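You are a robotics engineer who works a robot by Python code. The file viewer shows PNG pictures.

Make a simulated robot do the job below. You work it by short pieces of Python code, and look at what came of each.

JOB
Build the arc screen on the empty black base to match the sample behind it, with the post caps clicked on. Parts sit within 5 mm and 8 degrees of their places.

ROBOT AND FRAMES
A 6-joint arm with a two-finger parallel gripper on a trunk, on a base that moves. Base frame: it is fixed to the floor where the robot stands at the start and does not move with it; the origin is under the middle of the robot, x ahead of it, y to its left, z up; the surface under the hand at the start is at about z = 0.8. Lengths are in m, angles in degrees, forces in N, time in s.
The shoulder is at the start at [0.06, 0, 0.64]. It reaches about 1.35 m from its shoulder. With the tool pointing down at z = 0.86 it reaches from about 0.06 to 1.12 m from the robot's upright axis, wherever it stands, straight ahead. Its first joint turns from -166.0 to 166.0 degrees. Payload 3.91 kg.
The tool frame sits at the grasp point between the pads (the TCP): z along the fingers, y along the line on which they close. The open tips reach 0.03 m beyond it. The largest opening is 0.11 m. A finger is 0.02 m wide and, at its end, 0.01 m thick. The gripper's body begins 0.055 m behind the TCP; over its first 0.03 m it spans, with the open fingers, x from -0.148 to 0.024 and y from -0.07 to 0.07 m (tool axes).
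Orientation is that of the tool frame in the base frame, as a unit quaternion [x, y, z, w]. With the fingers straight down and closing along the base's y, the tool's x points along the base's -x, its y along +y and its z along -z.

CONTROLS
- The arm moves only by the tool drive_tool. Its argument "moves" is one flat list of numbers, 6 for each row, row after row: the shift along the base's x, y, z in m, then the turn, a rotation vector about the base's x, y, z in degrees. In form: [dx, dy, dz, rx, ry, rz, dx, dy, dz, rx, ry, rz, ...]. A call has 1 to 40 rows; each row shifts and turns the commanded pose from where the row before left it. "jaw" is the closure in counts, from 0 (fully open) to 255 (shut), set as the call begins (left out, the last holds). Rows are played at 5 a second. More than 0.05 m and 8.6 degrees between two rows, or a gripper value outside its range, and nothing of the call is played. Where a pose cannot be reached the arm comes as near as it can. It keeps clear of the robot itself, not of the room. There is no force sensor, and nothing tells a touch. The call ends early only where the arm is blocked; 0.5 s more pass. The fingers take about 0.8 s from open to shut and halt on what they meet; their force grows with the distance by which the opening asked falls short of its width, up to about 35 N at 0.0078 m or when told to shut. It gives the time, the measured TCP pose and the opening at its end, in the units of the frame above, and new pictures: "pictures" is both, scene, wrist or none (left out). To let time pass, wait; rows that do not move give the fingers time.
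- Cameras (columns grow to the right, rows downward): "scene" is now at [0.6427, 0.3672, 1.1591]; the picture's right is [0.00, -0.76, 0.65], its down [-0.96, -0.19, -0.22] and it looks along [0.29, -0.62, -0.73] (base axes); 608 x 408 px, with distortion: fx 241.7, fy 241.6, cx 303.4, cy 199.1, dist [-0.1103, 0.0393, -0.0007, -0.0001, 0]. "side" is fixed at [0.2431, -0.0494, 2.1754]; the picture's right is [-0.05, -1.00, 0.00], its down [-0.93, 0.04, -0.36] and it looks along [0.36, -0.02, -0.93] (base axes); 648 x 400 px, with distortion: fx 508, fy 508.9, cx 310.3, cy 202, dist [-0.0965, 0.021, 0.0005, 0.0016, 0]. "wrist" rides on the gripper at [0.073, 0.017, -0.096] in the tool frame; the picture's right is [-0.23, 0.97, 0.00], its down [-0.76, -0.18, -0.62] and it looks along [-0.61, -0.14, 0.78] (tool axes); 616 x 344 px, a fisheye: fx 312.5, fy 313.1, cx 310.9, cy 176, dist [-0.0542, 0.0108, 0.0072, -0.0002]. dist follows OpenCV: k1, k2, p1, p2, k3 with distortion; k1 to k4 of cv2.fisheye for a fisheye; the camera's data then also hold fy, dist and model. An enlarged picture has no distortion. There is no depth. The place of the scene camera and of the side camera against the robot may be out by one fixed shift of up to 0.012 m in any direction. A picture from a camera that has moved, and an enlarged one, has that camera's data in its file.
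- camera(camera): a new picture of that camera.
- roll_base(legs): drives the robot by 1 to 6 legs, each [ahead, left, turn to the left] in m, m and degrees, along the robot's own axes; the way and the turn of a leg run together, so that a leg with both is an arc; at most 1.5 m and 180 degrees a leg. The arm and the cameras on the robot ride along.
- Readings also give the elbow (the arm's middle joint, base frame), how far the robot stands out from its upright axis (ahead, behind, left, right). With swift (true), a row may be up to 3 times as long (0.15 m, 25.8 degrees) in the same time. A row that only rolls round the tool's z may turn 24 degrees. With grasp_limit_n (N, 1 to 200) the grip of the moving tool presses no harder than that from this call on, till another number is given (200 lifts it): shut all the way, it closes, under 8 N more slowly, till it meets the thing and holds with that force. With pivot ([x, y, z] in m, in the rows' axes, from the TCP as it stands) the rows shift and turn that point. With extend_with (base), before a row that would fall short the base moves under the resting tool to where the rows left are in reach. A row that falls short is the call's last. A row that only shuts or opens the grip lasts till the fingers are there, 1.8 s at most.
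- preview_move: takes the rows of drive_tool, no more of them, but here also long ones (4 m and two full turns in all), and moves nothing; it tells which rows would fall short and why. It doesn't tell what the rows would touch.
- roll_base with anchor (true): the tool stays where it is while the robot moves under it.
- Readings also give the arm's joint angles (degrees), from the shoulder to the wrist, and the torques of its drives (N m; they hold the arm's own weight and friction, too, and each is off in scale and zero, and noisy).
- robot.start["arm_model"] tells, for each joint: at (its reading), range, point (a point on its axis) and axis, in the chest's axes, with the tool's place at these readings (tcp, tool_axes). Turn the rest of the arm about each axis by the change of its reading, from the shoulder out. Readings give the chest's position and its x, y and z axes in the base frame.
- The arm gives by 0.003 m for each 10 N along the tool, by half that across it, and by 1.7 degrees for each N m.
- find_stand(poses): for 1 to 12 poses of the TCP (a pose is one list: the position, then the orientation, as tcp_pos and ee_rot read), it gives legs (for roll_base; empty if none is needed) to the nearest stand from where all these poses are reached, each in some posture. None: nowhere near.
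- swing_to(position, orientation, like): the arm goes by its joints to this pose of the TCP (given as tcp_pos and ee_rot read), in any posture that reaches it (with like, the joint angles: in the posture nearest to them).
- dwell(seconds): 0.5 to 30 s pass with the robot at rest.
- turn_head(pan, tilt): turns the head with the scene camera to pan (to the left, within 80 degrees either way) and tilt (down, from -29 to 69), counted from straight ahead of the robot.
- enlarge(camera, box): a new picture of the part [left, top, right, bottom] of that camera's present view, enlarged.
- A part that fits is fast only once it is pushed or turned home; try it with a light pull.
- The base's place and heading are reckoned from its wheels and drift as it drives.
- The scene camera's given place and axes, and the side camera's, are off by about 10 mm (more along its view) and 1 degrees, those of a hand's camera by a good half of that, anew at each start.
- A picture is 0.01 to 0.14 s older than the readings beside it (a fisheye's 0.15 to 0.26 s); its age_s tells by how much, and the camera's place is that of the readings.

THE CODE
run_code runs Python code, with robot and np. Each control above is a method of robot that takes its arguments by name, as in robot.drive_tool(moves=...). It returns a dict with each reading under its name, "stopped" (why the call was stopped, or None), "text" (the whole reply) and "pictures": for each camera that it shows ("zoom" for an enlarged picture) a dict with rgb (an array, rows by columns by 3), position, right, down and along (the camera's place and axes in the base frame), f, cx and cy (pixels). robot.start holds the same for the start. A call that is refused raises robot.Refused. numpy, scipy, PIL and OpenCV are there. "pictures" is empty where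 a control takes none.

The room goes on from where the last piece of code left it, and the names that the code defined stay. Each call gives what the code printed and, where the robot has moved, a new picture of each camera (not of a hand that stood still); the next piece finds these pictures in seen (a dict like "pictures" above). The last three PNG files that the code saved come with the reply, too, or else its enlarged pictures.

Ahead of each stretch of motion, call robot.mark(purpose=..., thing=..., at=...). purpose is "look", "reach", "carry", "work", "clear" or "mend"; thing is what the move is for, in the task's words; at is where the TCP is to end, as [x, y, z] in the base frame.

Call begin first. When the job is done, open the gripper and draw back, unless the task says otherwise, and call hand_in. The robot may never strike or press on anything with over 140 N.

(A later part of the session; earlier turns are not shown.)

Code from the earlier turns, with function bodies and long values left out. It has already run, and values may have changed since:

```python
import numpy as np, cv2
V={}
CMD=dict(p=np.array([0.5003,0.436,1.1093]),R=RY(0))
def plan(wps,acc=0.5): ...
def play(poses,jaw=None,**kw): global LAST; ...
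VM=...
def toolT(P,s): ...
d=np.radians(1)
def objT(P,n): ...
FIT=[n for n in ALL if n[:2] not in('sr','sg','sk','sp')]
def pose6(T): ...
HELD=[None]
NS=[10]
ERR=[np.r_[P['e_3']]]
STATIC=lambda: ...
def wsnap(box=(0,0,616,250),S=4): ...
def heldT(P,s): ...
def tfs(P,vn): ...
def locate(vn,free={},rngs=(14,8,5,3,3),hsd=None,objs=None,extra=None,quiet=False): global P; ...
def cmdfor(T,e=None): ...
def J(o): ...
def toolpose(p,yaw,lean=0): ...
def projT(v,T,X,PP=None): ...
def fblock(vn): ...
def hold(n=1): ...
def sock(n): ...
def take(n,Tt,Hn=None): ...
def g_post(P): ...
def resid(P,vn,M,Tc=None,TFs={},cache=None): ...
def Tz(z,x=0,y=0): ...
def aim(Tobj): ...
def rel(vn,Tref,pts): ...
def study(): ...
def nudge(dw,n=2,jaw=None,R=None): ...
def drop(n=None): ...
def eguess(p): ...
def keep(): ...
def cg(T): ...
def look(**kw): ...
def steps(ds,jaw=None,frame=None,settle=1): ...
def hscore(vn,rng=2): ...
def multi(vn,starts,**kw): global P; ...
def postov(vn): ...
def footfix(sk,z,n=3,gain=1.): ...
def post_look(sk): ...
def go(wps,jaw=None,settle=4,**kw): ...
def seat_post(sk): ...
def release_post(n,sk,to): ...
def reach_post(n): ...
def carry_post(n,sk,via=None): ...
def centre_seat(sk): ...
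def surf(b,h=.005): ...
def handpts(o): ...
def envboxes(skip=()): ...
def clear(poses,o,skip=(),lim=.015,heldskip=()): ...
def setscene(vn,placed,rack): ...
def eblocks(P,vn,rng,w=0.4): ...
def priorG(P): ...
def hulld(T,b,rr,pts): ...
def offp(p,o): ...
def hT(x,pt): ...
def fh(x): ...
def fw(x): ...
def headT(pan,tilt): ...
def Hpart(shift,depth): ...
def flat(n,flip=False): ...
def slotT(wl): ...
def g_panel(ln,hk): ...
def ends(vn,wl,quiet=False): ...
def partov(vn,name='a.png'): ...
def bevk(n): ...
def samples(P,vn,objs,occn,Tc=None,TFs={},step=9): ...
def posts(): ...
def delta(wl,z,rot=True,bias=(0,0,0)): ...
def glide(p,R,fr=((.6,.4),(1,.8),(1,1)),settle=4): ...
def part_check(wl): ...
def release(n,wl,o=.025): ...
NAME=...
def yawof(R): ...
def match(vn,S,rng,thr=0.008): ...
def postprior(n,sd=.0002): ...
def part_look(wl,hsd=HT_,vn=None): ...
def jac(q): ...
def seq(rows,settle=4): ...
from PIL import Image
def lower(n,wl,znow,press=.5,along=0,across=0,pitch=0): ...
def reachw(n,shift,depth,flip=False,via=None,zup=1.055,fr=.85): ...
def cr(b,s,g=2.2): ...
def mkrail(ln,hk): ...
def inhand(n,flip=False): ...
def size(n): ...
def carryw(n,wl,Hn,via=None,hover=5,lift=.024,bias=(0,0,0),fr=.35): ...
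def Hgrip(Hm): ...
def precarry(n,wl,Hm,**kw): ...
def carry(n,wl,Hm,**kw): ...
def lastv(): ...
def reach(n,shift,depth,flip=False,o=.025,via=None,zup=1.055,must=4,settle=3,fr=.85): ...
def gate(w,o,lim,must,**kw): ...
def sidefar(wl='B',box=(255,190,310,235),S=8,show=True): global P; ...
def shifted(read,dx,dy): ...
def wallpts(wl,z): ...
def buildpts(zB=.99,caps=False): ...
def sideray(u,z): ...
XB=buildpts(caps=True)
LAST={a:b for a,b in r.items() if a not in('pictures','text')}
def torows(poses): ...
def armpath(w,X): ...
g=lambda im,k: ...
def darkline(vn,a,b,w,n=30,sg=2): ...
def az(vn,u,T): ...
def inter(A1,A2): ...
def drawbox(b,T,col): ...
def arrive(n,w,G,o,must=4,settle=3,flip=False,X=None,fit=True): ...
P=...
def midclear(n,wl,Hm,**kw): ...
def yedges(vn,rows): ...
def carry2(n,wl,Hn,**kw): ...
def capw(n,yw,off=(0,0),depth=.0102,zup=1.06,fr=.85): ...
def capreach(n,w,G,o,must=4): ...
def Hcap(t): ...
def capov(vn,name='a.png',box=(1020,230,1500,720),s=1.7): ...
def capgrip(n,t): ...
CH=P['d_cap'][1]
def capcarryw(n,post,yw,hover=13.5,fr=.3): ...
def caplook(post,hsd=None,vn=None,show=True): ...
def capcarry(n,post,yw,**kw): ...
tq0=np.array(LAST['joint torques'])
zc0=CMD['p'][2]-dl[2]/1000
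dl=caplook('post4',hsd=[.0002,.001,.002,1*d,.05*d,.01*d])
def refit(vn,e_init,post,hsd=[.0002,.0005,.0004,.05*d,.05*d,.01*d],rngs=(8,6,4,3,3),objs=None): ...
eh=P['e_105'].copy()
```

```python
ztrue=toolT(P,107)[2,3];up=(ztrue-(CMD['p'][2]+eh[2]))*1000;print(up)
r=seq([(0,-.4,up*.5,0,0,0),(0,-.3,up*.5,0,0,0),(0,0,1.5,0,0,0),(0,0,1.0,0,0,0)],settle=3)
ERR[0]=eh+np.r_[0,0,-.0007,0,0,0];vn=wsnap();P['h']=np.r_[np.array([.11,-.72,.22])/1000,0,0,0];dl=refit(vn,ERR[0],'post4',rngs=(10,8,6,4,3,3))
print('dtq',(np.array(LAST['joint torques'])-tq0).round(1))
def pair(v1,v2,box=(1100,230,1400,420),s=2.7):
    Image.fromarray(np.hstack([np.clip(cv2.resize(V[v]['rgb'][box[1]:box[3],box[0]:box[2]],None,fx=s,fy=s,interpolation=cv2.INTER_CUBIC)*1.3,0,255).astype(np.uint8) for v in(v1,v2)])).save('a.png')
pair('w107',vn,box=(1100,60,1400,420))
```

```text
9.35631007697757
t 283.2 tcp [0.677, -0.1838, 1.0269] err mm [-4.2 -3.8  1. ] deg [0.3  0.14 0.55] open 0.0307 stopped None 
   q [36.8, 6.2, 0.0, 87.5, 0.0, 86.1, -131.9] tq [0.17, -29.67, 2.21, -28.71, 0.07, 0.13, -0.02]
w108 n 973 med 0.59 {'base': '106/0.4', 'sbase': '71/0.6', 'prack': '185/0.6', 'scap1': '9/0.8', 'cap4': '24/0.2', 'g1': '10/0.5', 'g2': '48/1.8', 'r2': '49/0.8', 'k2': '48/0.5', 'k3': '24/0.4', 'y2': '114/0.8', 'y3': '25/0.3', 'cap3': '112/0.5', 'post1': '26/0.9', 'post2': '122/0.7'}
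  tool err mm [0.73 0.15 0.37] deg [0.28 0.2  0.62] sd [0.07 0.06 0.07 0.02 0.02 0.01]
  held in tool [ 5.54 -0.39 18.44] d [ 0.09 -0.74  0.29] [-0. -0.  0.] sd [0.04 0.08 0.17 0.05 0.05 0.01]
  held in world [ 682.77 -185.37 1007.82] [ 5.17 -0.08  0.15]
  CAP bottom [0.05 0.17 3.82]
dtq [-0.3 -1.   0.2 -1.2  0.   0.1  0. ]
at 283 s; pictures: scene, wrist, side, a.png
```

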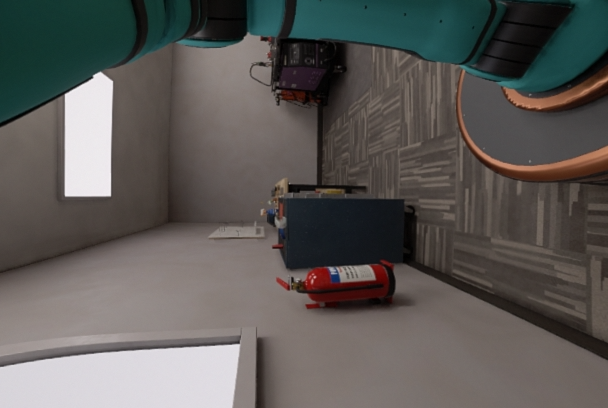

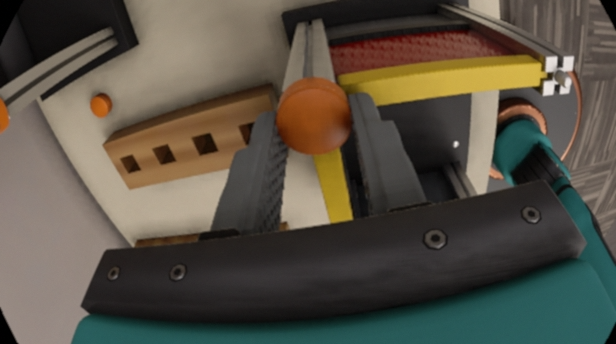

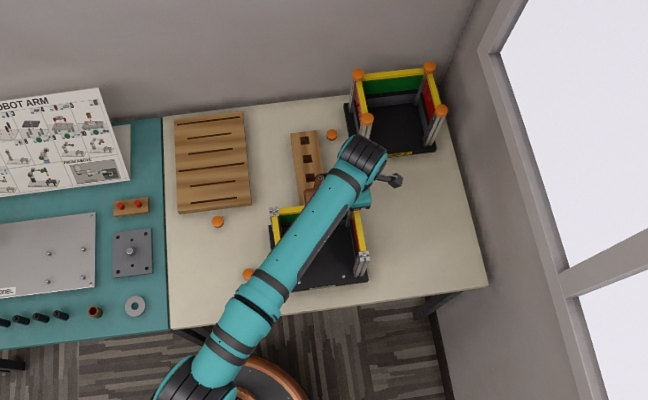

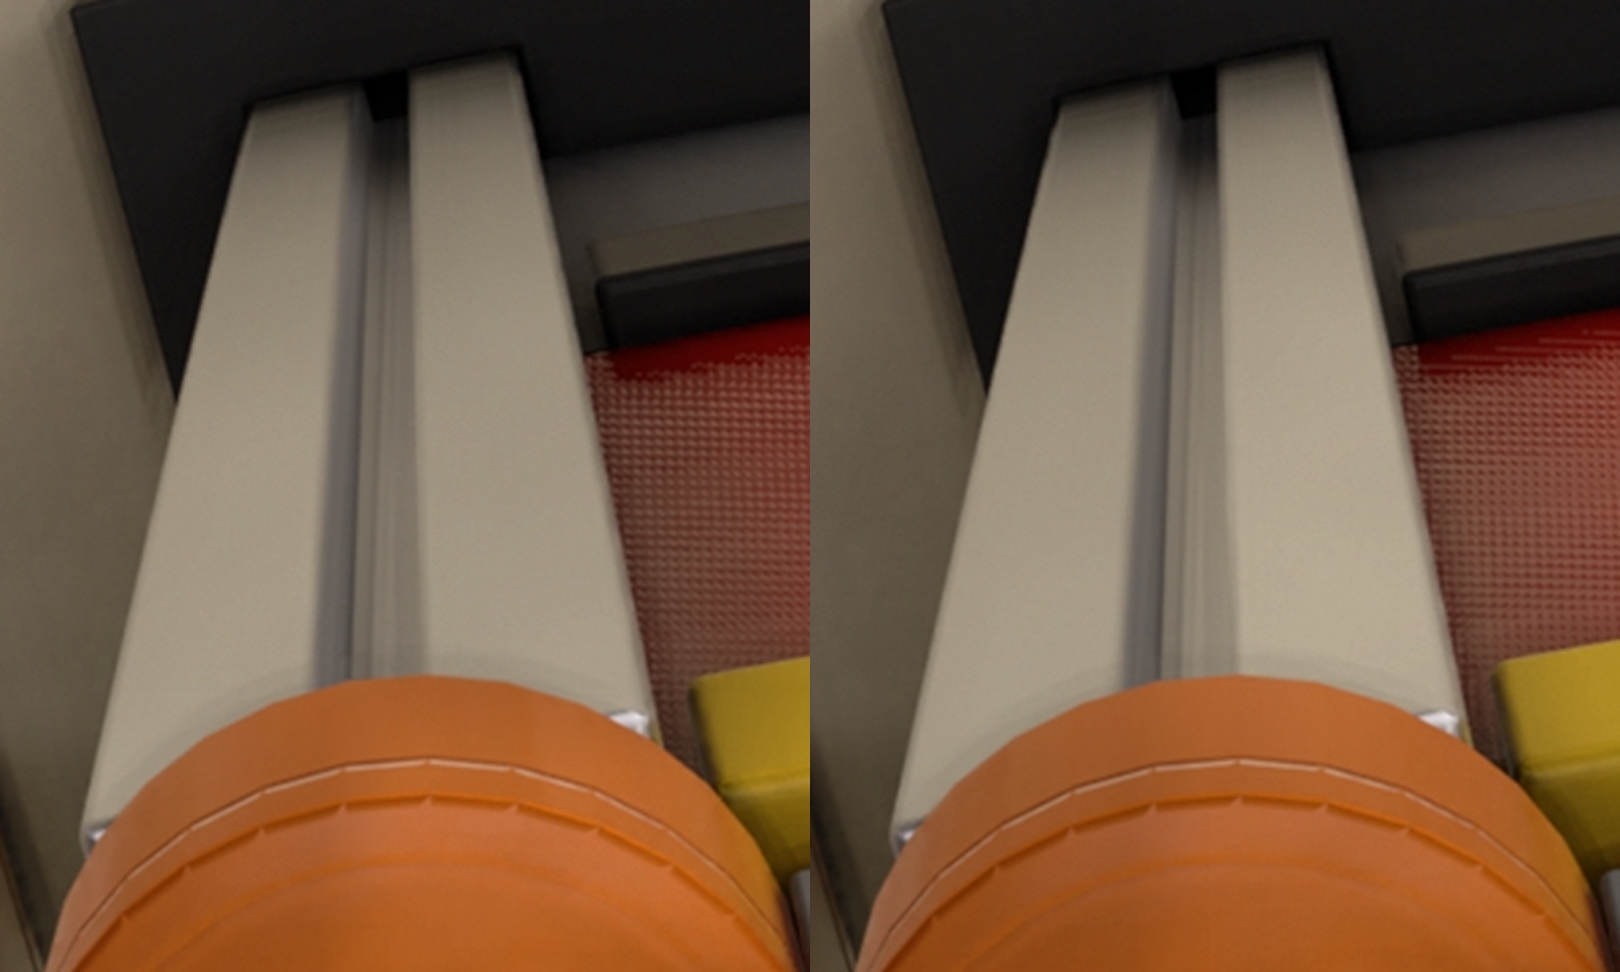

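```python
r=seq([(0,.2,-2.8,0,0,0),(0,0,-2.0,0,0,0)],settle=3)
vn=wsnap();dl=refit(vn,eh+np.r_[0,0,.002,-.2*d,-.2*d,0],'post4',rngs=(10,8,6,4,3,3));print('dtq',(np.array(LAST['joint torques'])-tq0).round(1));pair('w107',vn,box=(1100,60,1400,420))
```

```text
t 284.3 tcp [0.6778, -0.1831, 1.0243] err mm [-3.4 -3.3  3.2] deg [0.3  0.14 0.55] open 0.0307 stopped None 
   q [36.8, 6.2, 0.0, 87.9, -0.1, 85.7, -131.9] tq [0.54, -25.72, 2.37, -25.08, 0.15, 0.25, 0.01]
w109 n 982 med 0.51 {'base': '109/0.4', 'sbase': '71/0.5', 'prack': '185/0.5', 'scap1': '7/0.4', 'cap4': '24/0.1', 'g1': '9/0.4', 'g2': '50/1.9', 'r2': '49/0.5', 'k2': '58/0.7', 'k3': '24/0.2', 'y2': '113/0.7', 'y3': '26/0.3', 'cap3': '112/0.5', 'post1': '23/0.7', 'post2': '122/0.4'}
  tool err mm [ 0.56 -0.13  2.61] deg [0.29 0.14 0.61] sd [0.07 0.06 0.07 0.02 0.02 0.01]
  held in tool [ 5.56 -0.4  18.38] d [ 0.1  -0.76  0.35] [-0. -0. -0.] sd [0.04 0.08 0.17 0.05 0.05 0.01]
  held in world [ 682.63 -185.47 1005.32] [ 5.16 -0.08  0.09]
  CAP bottom [-0.08  0.07  1.32]
dtq [0.1 3.  0.3 2.5 0.1 0.2 0. ]
at 284 s; pictures: scene, wrist, side, a.png
```

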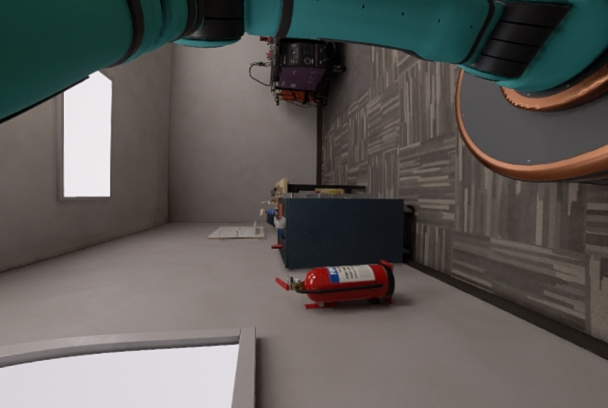

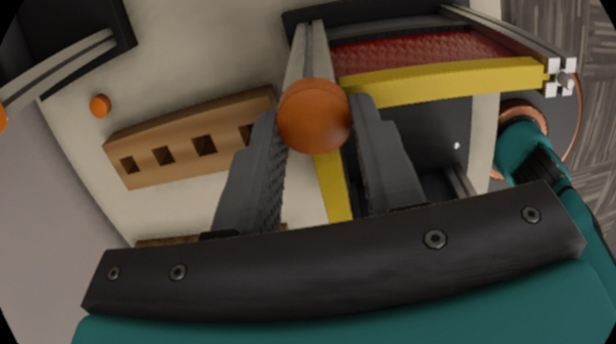

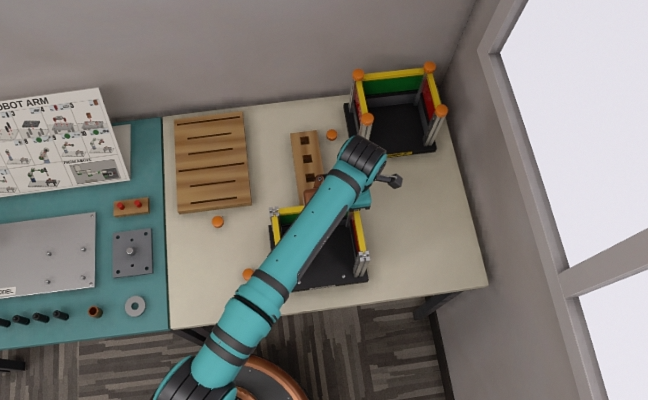

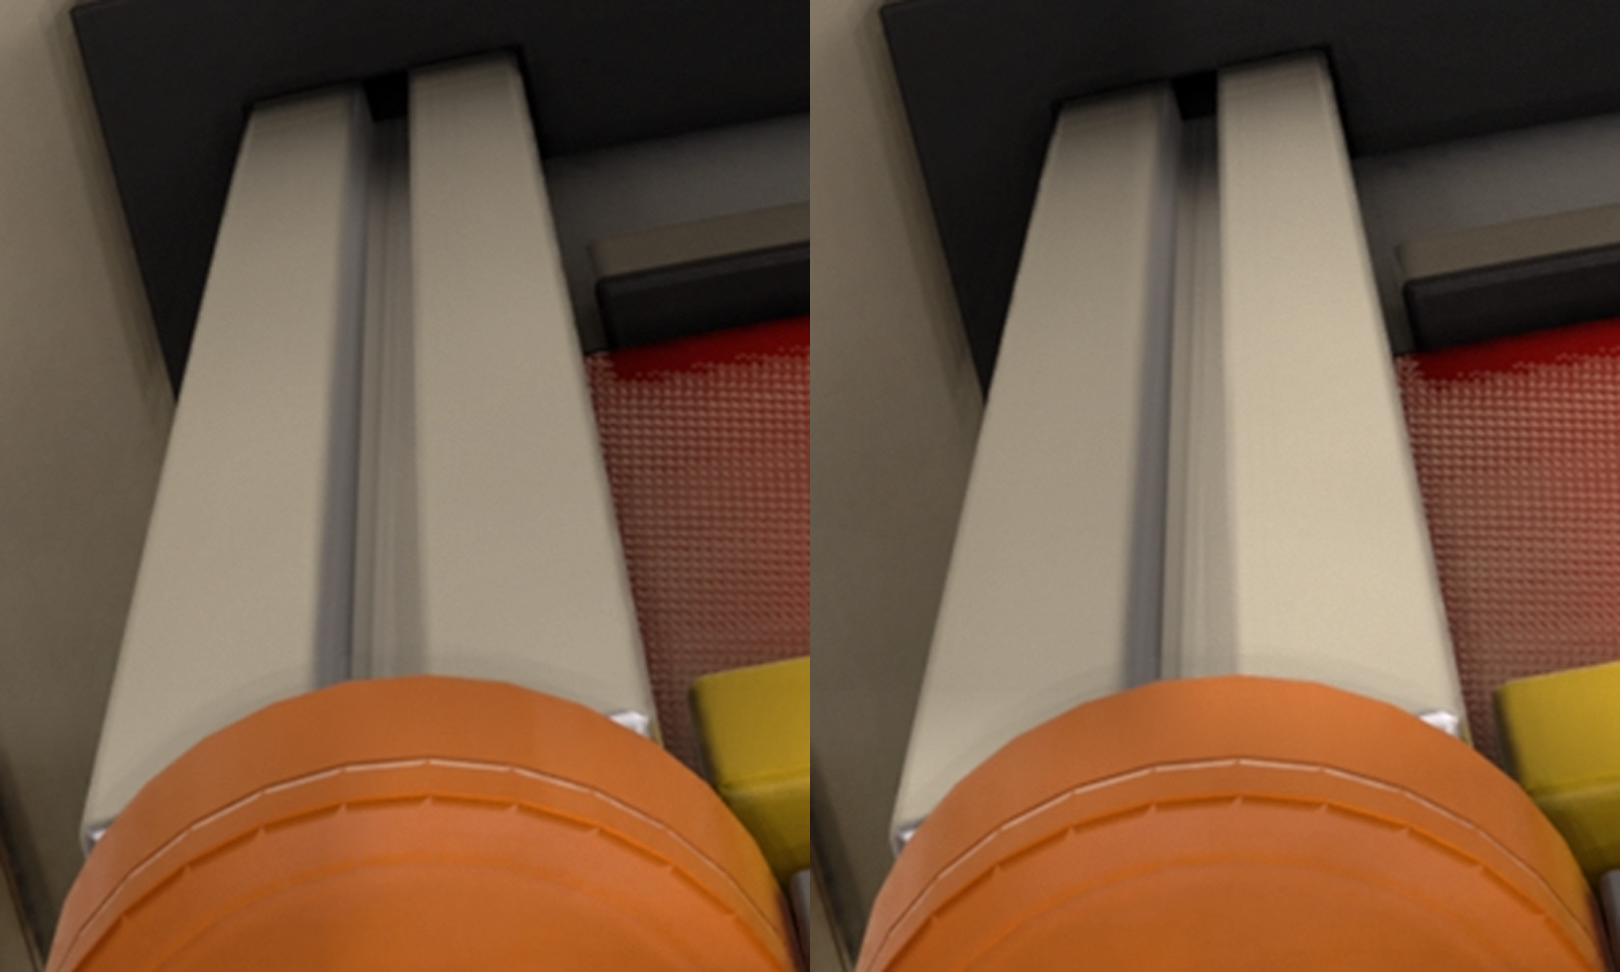

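```python
def caprelease(n,post,o=.042):
    robot.mark(purpose='clear',thing=NAME[n],at=list(np.r_[CMD['p'][:2],1.065]))
    r=play(hold(),jaw=J(o));HELD[0]=None;P['o_'+n]=np.r_[P['o_'+post][:2],P['o_'+post][2]+CH+.0004,0,0,0];ERR[0]=eguess(CMD['p'])
caprelease('cap3','post4')
locate('w103',free={'o_cap4':[0,1]},objs=['base','sbase','prack','cap4'],rngs=(4,3,3));ERR[0]=eguess(CMD['p'])
G,w=capw('cap4',4.85,(0,0),zup=1.06,fr=.9)
print(len(plan(w)),clear(plan(w),.042,lim=.03,skip=()));armpath(w,XB)
```

```text
t 285.3 tcp [0.6777, -0.1841, 1.0214] err mm [-3.5 -4.3  0.3] deg [0.3  0.14 0.55] open 0.0414 stopped None 
   q [36.8, 6.2, 0.0, 88.1, -0.1, 85.5, -132.0] tq [0.72, -28.8, 2.59, -27.26, 0.12, 0.04, -0.06]
w103 n 155 med 0.57 {'base': '48/0.6', 'sbase': '24/0.6', 'prack': '27/0.3', 'cap4': '56/0.7'}
  tool err mm [-0.89  1.01 -1.06] deg [0.69 0.47 0.42] sd [0.09 0.07 0.21 0.12 0.07 0.04]
o_cap4 [ 969.1  -155.65  810.91] [0. 0. 0.]
21 {'fing-cap3': (2.9, 0.0), 'fing-post4': (8.0, 0.0), 'fing-r2': (15.9, 0.0), 'fing-gr': (24.0, 0.0), 'fing-y2': (1.8, 0.0), 'fing-y3': (13.3, 0.0), 'head-wall': (29.2, 0.72), 'rail-scap1': (26.8, 0.82), 'rail-sy1': (13.4, 0.82), 'rail-sr1': (14.9, 0.86), 'body-scap1': (24.5, 0.9), 'body-sy1': (12.5, 0.86), 'body-spost1': (29.6, 0.92), 'body-sr1': (14.0, 0.88), 'flange-scap1': (21.0, 0.9), 'flange-scap3': (22.8, 0.9), 'fing-sk1': (26.7, 0.88), 'flange-spost1': (23.6, 0.92), 'flange-spost3': (25.9, 0.92), 'flange-sy1': (26.7, 0.92), 'fing-prack': (7.2, 1.0), 'fing-sbase': (12.9, 1.0), 'fing-cap4': (3.5, 1.0), 'rail-sk1': (10.0, 1.0), 'flange-sr1': (28.1, 0.96), 'rail-sg1': (15.3, 1.0), 'fing-table': (2.8, 1.0), 'body-sk1': (13.9, 1.0), 'body-sg1': (27.3, 1.0)}
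   arm clear: build 58 at 13/21, table edge 75 q end [ 24.  32.  -0.  71.  -0.  76. -29.]
at 285 s; pictures: scene, wrist, side
```

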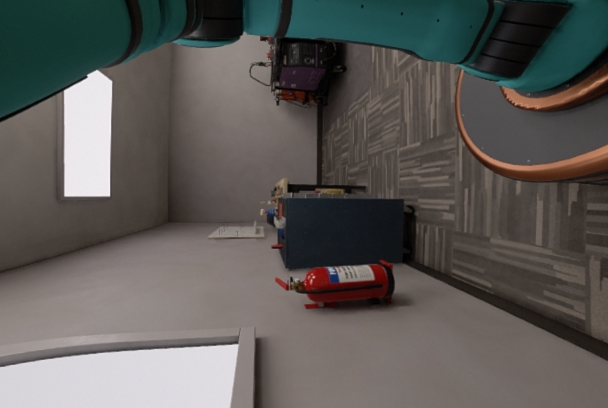

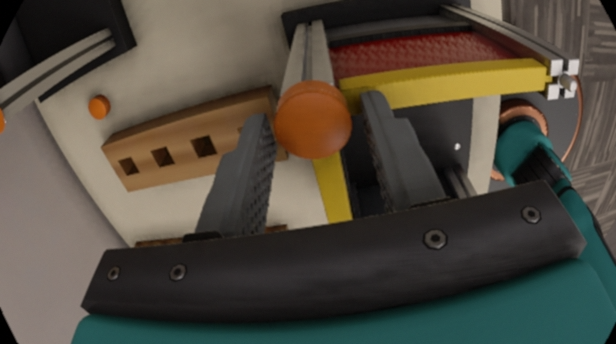

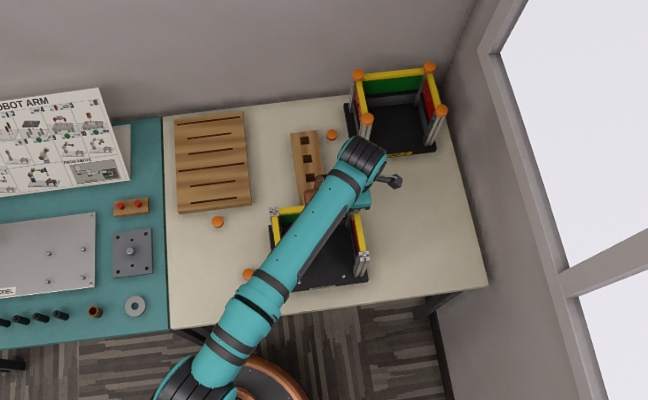

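```python
def gate(w,o,lim,must,**kw):
    cl=clear(plan(w),o,lim=lim,**kw);print('   clear',cl)
    bad={k:v for k,v in cl.items() if v[0]<(min(must,1.0) if k=='fing-table' or v[1]==0 else must)}
    assert not bad,bad
t=capreach('cap4',w,G,.043)
```

```text
clear {'fing-cap3': (3.4, 0.0), 'fing-post4': (8.5, 0.0), 'fing-y2': (1.8, 0.0), 'rail-sk1': (10.0, 1.0), 'fing-prack': (6.7, 1.0), 'fing-table': (2.8, 1.0)}
   arm clear: build 58 at 13/21, table edge 75 q end [ 24.  32.  -0.  71.  -0.  76. -29.]
t 291.0 tcp [0.9671, -0.1617, 0.8326] err mm [-2.2 -5.5  1.5] deg [ 0.32 -0.25  0.35] open 0.0438 stopped None 
   q [24.5, 31.6, 0.0, 71.4, 0.3, 76.3, -29.7] tq [-0.34, -51.64, 2.28, -27.48, 0.13, -0.05, 0.04]
w110 n 208 med 0.31 {'sbase': '53/0.2', 'prack': '78/0.2', 'cap4': '77/0.6'}
  tool err mm [-0.29  0.97  0.38] deg [ 0.45 -0.06  0.34] sd [0.1  0.06 0.1  0.06 0.15 0.03]
o_cap4 [ 969.6  -155.72  810.91] [0. 0. 0.]
   cap top in tool [-0.45 -0.62 20.55]
at 291 s; pictures: scene, wrist, side, a.png
```

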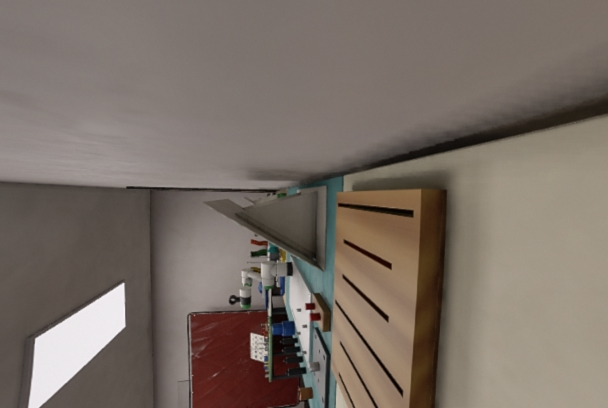

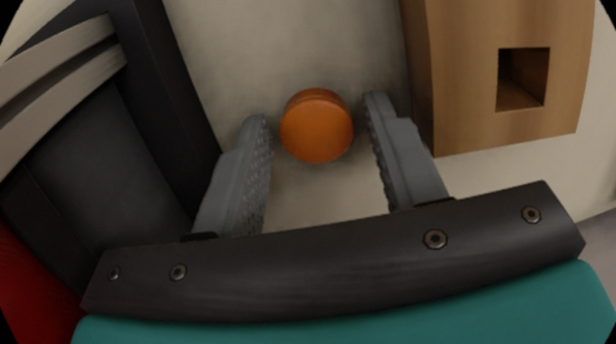

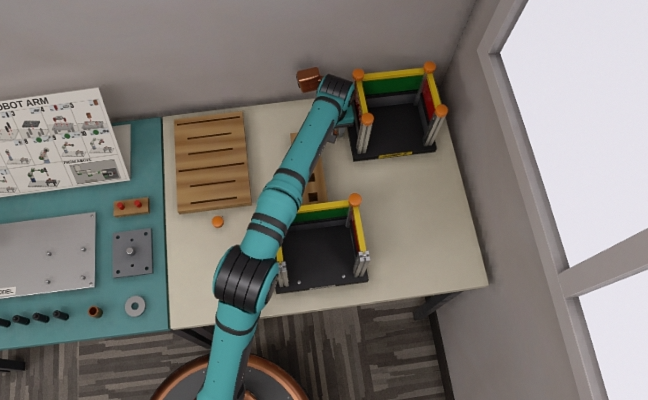

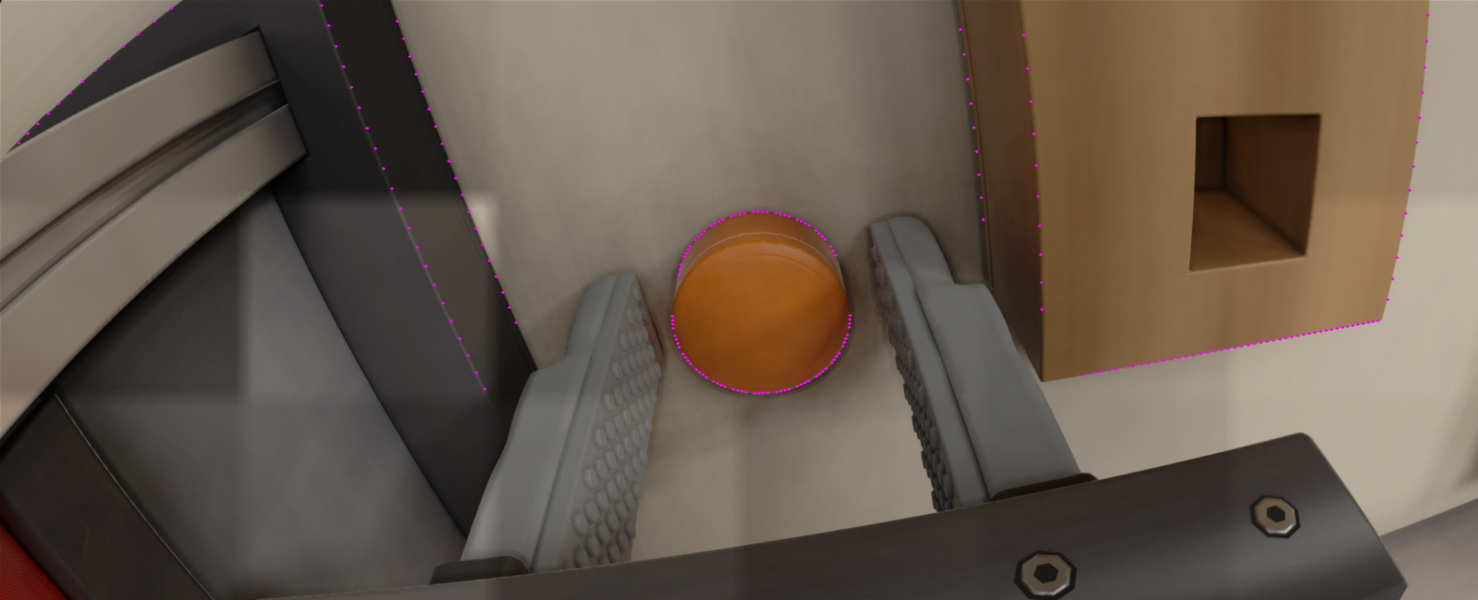

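```python
keep();capgrip('cap4',t)
dl=capcarry('cap4','post2',4.85,fr=.2)
```

```text
t 291.6 tcp [0.9668, -0.1618, 0.8327] err mm [-2.5 -5.6  1.6] deg [ 0.32 -0.14  0.35] open 0.0309 stopped None 
   q [24.5, 31.6, 0.0, 71.4, 0.2, 76.3, -29.6] tq [0.41, -52.64, 2.33, -27.45, 0.23, -0.04, -0.14]
w111 n 274 med 0.24 {'sbase': '58/0.2', 'prack': '106/0.2', 'cap4': '110/0.3'}
  tool err mm [0.06 1.53 0.93] deg [ 0.07 -0.24  0.37] sd [0.09 0.05 0.09 0.05 0.14 0.03]
  held in tool [ 0.26 -0.35 20.33] d [ 0.05 -0.71  0.23] [ 0. -0. -0.] sd [0.04 0.09 0.15 0.05 0.05 0.01]
  held in world [ 969.28 -155.08  811.69] [-85.05   0.43  -0.27]
   on the way {'rail-sk1': (10.0, 0.0), 'rail-sr1': (14.9, 0.02), 'rail-sg1': (15.3, 0.0), 'body-sk1': (13.9, 0.0), 'body-sr1': (14.0, 0.0), 'flange-spost1': (23.6, 0.0), 'flange-scap1': (21.0, 0.08), 'flange-scap3': (22.8, 0.08), 'fing-sbase': (18.1, 0.0), 'fing-prack': (12.7, 0.0), 'fing-table': (2.9, 0.0), 'body-sy1': (12.5, 0.14), 'rail-sy1': (13.4, 0.17), 'body-scap1': (24.5, 0.08)}
   clear {'rail-sk1': (10.0, 0.0), 'fing-table': (2.9, 0.0), 'held-post2': (2.9, 1.0)}
   arm clear: build 58 at 5/22, table edge 74 q end [ 46.  -3.   0.  97.  -0.  86. -51.]
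t 296.6 tcp [0.5393, -0.1994, 1.0394] err mm [-3.7 -2.3  2.2] deg [-0.01 -0.33  0.33] open 0.0309 stopped None 
   q [46.3, -2.8, 0.0, 96.4, -0.1, 85.9, -51.5] tq [0.23, -19.99, 2.38, -28.89, 0.17, 0.06, 0.0]
w112 n 808 med 0.46 {'base': '83/0.6', 'nrack': '31/0.7', 'g1': '39/0.2', 'g3': '31/0.1', 'r1': '44/0.6', 'gr': '30/0.2', 'k1': '50/0.5', 'k2': '16/2.1', 'k3': '43/0.4', 'y1': '82/0.5', 'y2': '38/0.2', 'cap4': '107/0.5', 'post1': '172/0.5', 'post3': '40/0.3', 'post4': '2/1.6'}
  tool err mm [1.6  2.12 1.11] deg [-0.04 -0.29  0.43] sd [0.14 0.08 0.12 0.03 0.03 0.03]
  held in tool [ 0.24 -0.36 20.44] d [ 0.06 -0.69  0.11] [-0. -0. -0.] sd [0.04 0.08 0.14 0.05 0.05 0.01]
  held in world [ 544.41 -195.5  1017.91] [-84.97   0.06  -0.38]
  CAP bottom against post top (base axes, mm) [ 0.77  1.69 13.91] tq -19.99 -28.89
  post edges (right+/down+, mm): [('x', 32, 15, 0.2), ('x', 36, 3, 0.39), ('x', 43, 20, 0.08)]
at 297 s; pictures: scene, wrist, side, a.png
```

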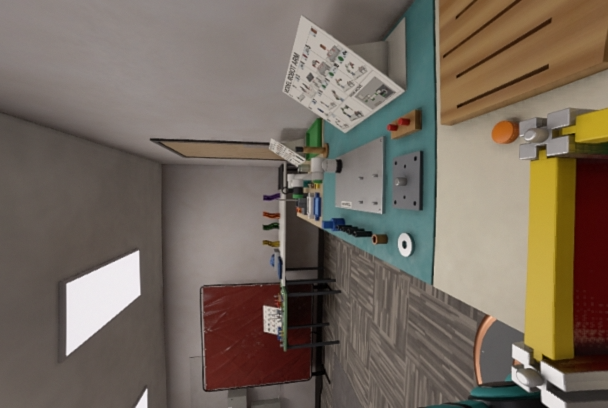

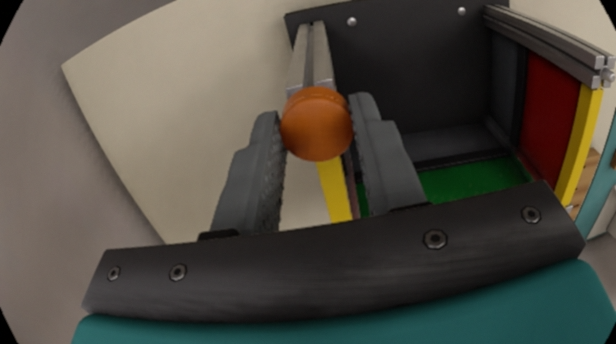

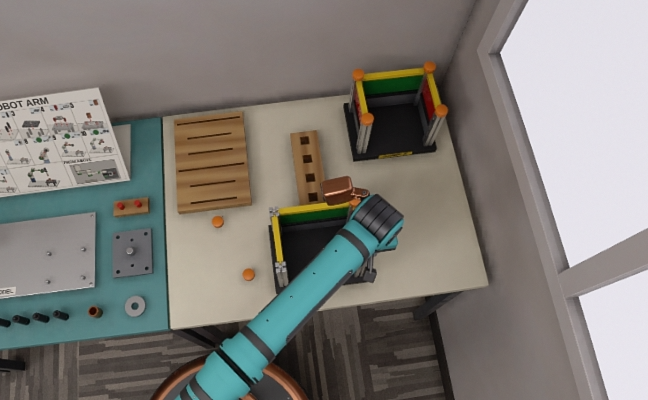

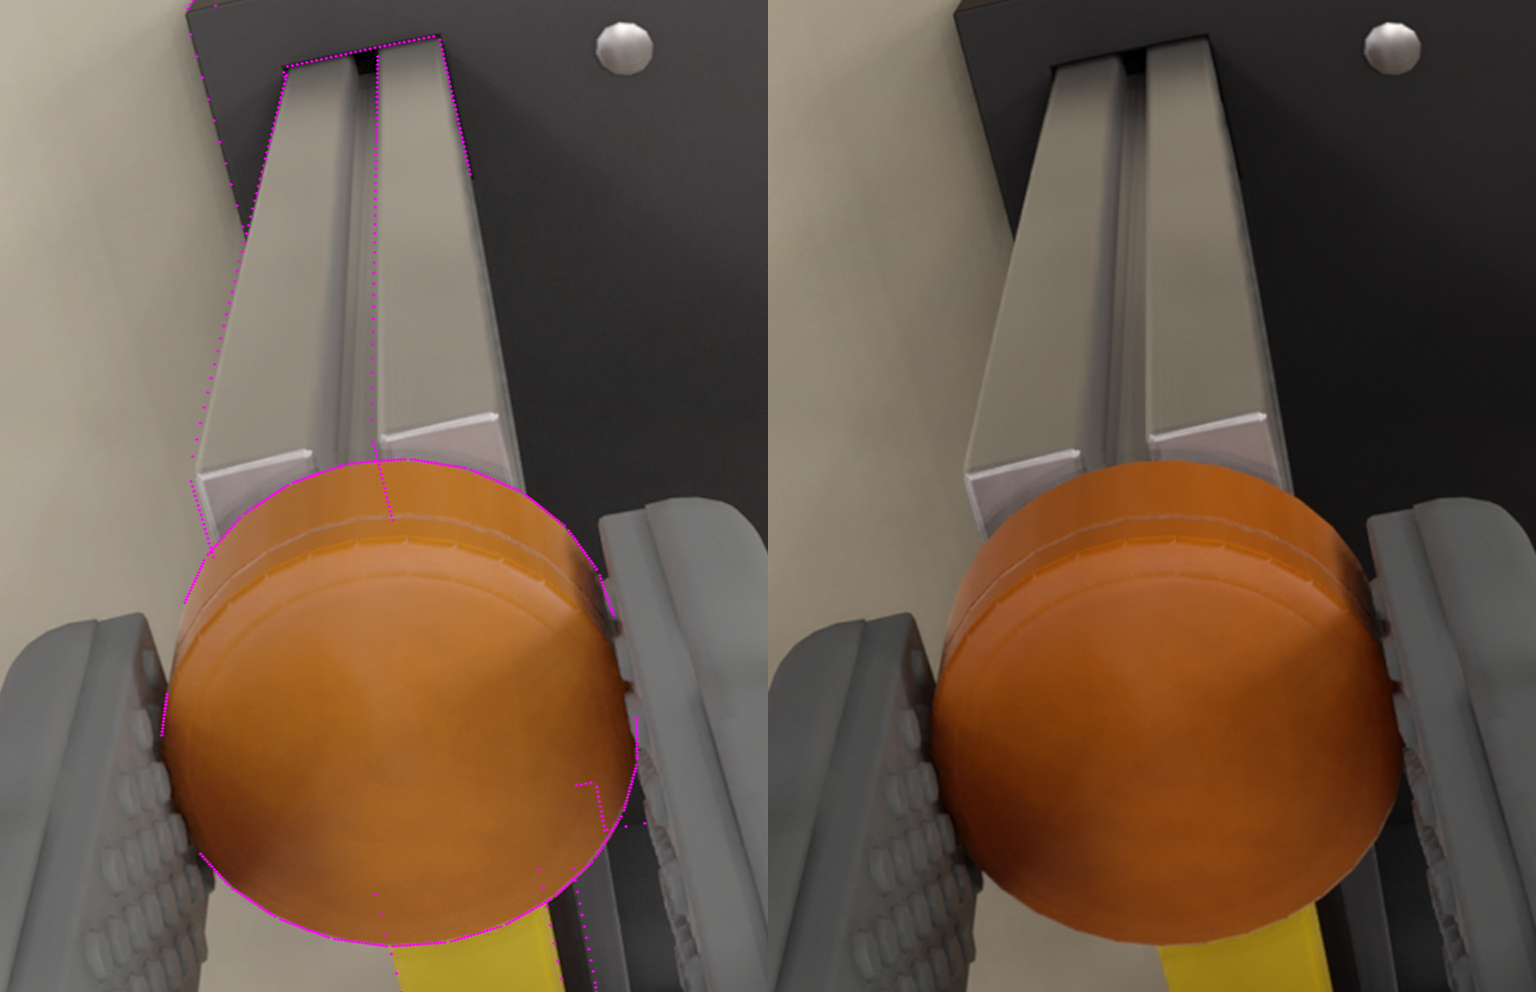

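```python
tq0=np.array(LAST['joint torques']);eh=ERR[0].copy()
robot.mark(purpose='carry',thing=NAME['cap4'],at=list(CMD['p']-[0,0,.013]))
r=seq([(-.8,-1.0,-1,0,0,0),(0,0,-1.5,0,0,0),(0,0,-3.5,0,0,0),(0,0,-4,0,0,0),(0,0,-2.7,0,0,0)],settle=3)
vn=wsnap();dl=refit(vn,eh+np.r_[-.0003,-.0008,0,0,0,0],'post2',rngs=(12,10,8,6,4,3,3));print('dtq',(np.array(LAST['joint torques'])-tq0).round(1));capov(vn,box=(1020,60,1500,680),s=1.6)
```

```text
t 298.3 tcp [0.539, -0.2019, 1.0261] err mm [-3.2 -3.8  1.6] deg [ 0.23 -0.44  0.33] open 0.0309 stopped None 
   q [46.6, -2.7, 0.0, 97.7, 0.1, 84.6, -51.8] tq [0.99, -18.23, 2.35, -26.57, -0.12, -0.02, 0.03]
w113 n 777 med 0.46 {'base': '94/0.7', 'nrack': '23/0.3', 'g1': '39/0.5', 'g3': '31/0.2', 'r1': '45/0.7', 'gr': '24/0.3', 'k1': '47/0.5', 'k2': '18/1.9', 'k3': '36/0.4', 'y1': '78/0.6', 'y2': '36/0.2', 'cap4': '107/0.5', 'post1': '164/0.4', 'post3': '35/0.3'}
  tool err mm [1.22 1.4  1.31] deg [ 0.15 -0.49  0.44] sd [0.13 0.07 0.12 0.03 0.03 0.03]
  held in tool [ 0.15 -0.38 20.62] d [ 0.08 -0.6  -0.07] [-0. -0. -0.] sd [0.05 0.09 0.17 0.05 0.05 0.01]
  held in world [ 543.39 -197.17 1005.23] [-84.96   0.26  -0.21]
  CAP bottom [-0.21  0.06  1.23]
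dtq [ 0.8  1.8 -0.   2.3 -0.3 -0.1  0. ]
at 298 s; pictures: scene, wrist, side, a.png
```

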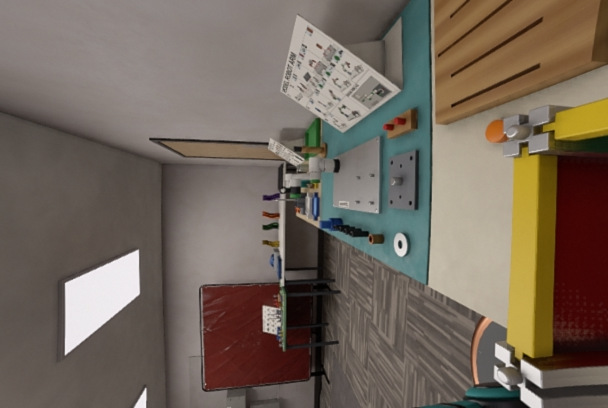

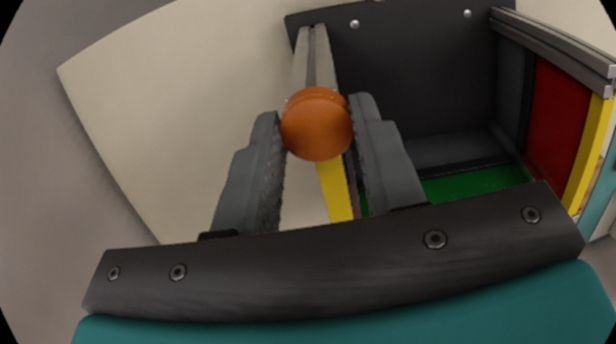

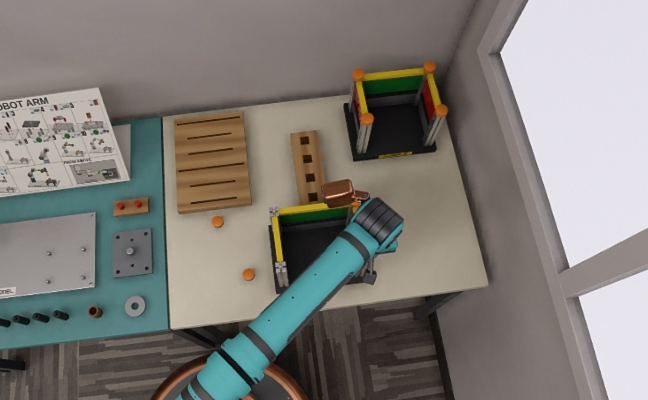

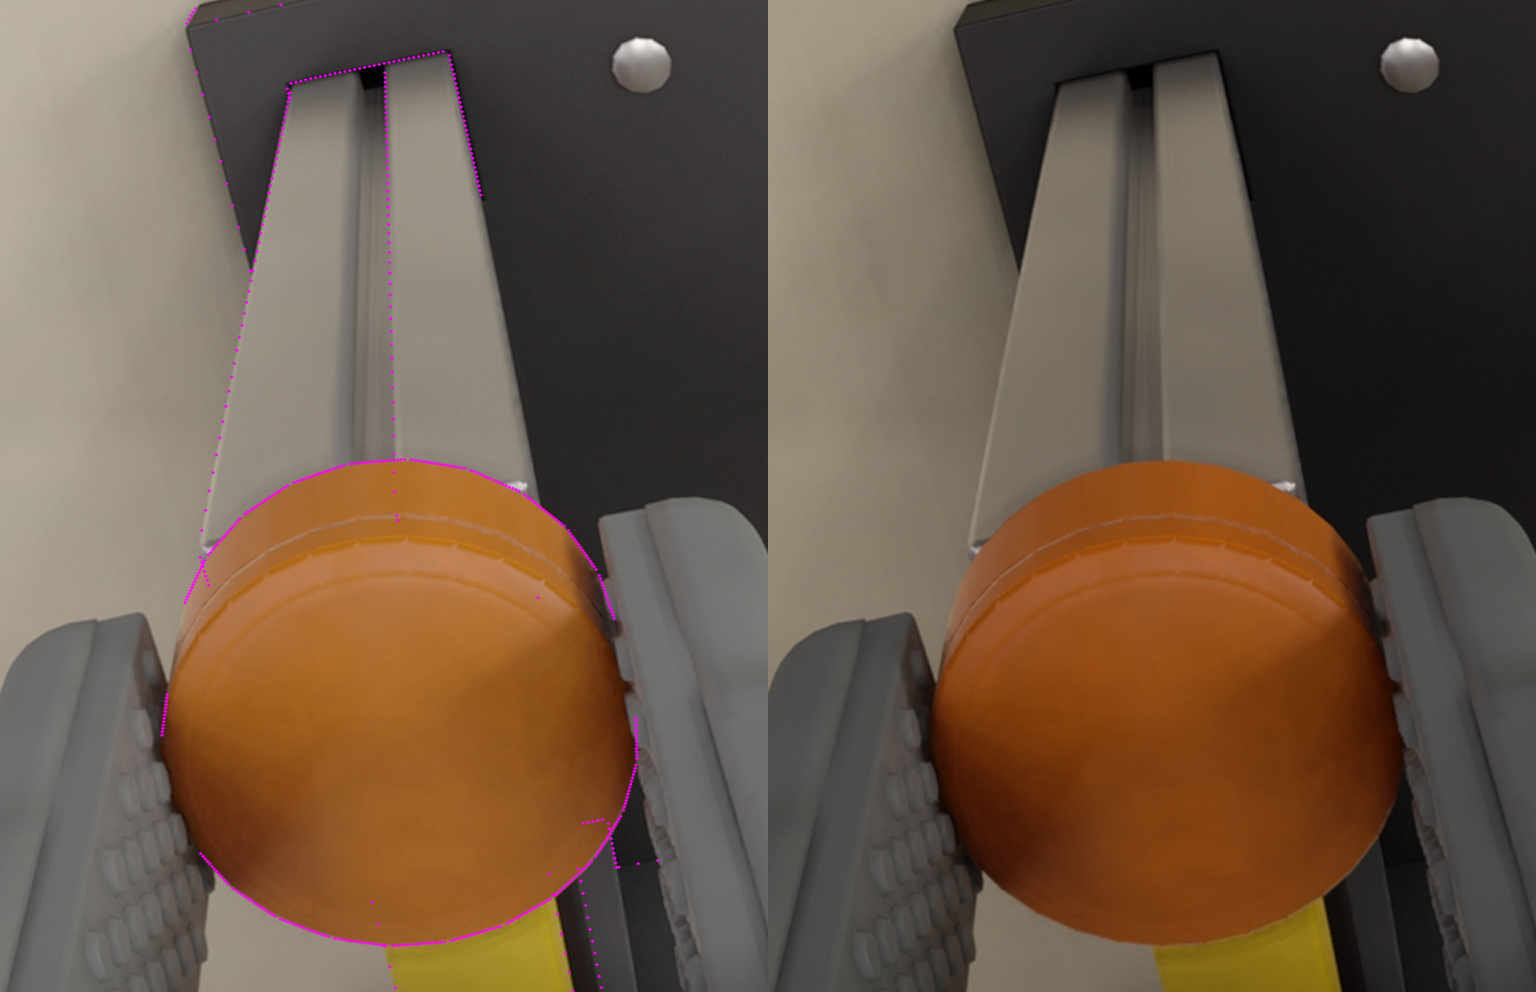

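```python
def presspull(n,post,over=8.,rest=.7):
    v0=lastv();e0=P['e_%d'%NS[0]].copy();z0=heldT(P,NS[0])[2,3]
    robot.mark(purpose='work',thing=NAME[n],at=list(CMD['p']))
    r=seq([(0,0,-over*.4,0,0,0),(0,0,-over*.35,0,0,0),(0,0,-over*.25,0,0,0),(0,0,0,0,0,0),(0,0,0,0,0,0)],settle=0)
    print('   pressed: dtq',(np.array(LAST['joint torques'])-tq0).round(1))
    r=seq([(0,0,over*.5,0,0,0),(0,0,over*.5,0,0,0),(0,0,1.5+rest,0,0,0),(0,0,1.,0,0,0)],settle=3)
    vn=wsnap();dl=refit(vn,e0+np.r_[0,0,-rest/1000,0,0,0],post,rngs=(12,10,8,6,4,3,3));print('   pulled: dtq',(np.array(LAST['joint torques'])-tq0).round(1),'rose',round((heldT(P,NS[0])[2,3]-z0)*1000,2))
    pair(v0,vn,box=(1110,220,1410,480));return (heldT(P,NS[0])[2,3]-z0)*1000
rose=presspull('cap4','post2',over=7.5,rest=.7)
```

```text
t 299.4 tcp [0.5402, -0.2004, 1.0261] err mm [-2.  -2.3  9.1] deg [-0.   -0.45  0.33] open 0.0309 stopped None 
   q [46.4, -2.7, 0.0, 97.7, 0.0, 84.5, -51.6] tq [-0.26, -8.33, 2.09, -15.9, 0.12, -0.09, -0.11]
   pressed: dtq [-0.5 11.7 -0.3 13.  -0.1 -0.2 -0.1]
t 300.9 tcp [0.5401, -0.2004, 1.0299] err mm [-2.1 -2.3  2.2] deg [-0.01 -0.22  0.21] open 0.0309 stopped None 
   q [46.4, -2.7, 0.0, 97.3, -0.1, 85.0, -51.6] tq [1.0, -20.91, 1.95, -29.01, 0.29, -0.04, -0.02]
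w114 n 788 med 0.47 {'base': '93/0.7', 'nrack': '25/0.2', 'g1': '39/0.5', 'g3': '31/0.3', 'r1': '45/0.8', 'gr': '25/0.2', 'k1': '46/0.4', 'k2': '17/1.8', 'k3': '39/0.5', 'y1': '83/0.6', 'y2': '36/0.5', 'cap4': '108/0.5', 'post1': '165/0.4', 'post3': '36/0.3'}
  tool err mm [1.84 1.84 1.06] deg [ 0.03 -0.31  0.43] sd [0.13 0.07 0.12 0.03 0.03 0.03]
  held in tool [ 0.12 -0.39 20.68] d [ 0.09 -0.57 -0.12] [-0.01 -0.   -0.  ] sd [0.05 0.09 0.17 0.05 0.05 0.01]
  held in world [ 543.97 -196.79 1008.13] [-84.97   0.07  -0.32]
  CAP bottom [0.34 0.42 4.13]
   pulled: dtq [ 0.8 -0.9 -0.4 -0.1  0.1 -0.1 -0. ] rose 2.9
at 301 s; pictures: scene, wrist, side, a.png
```

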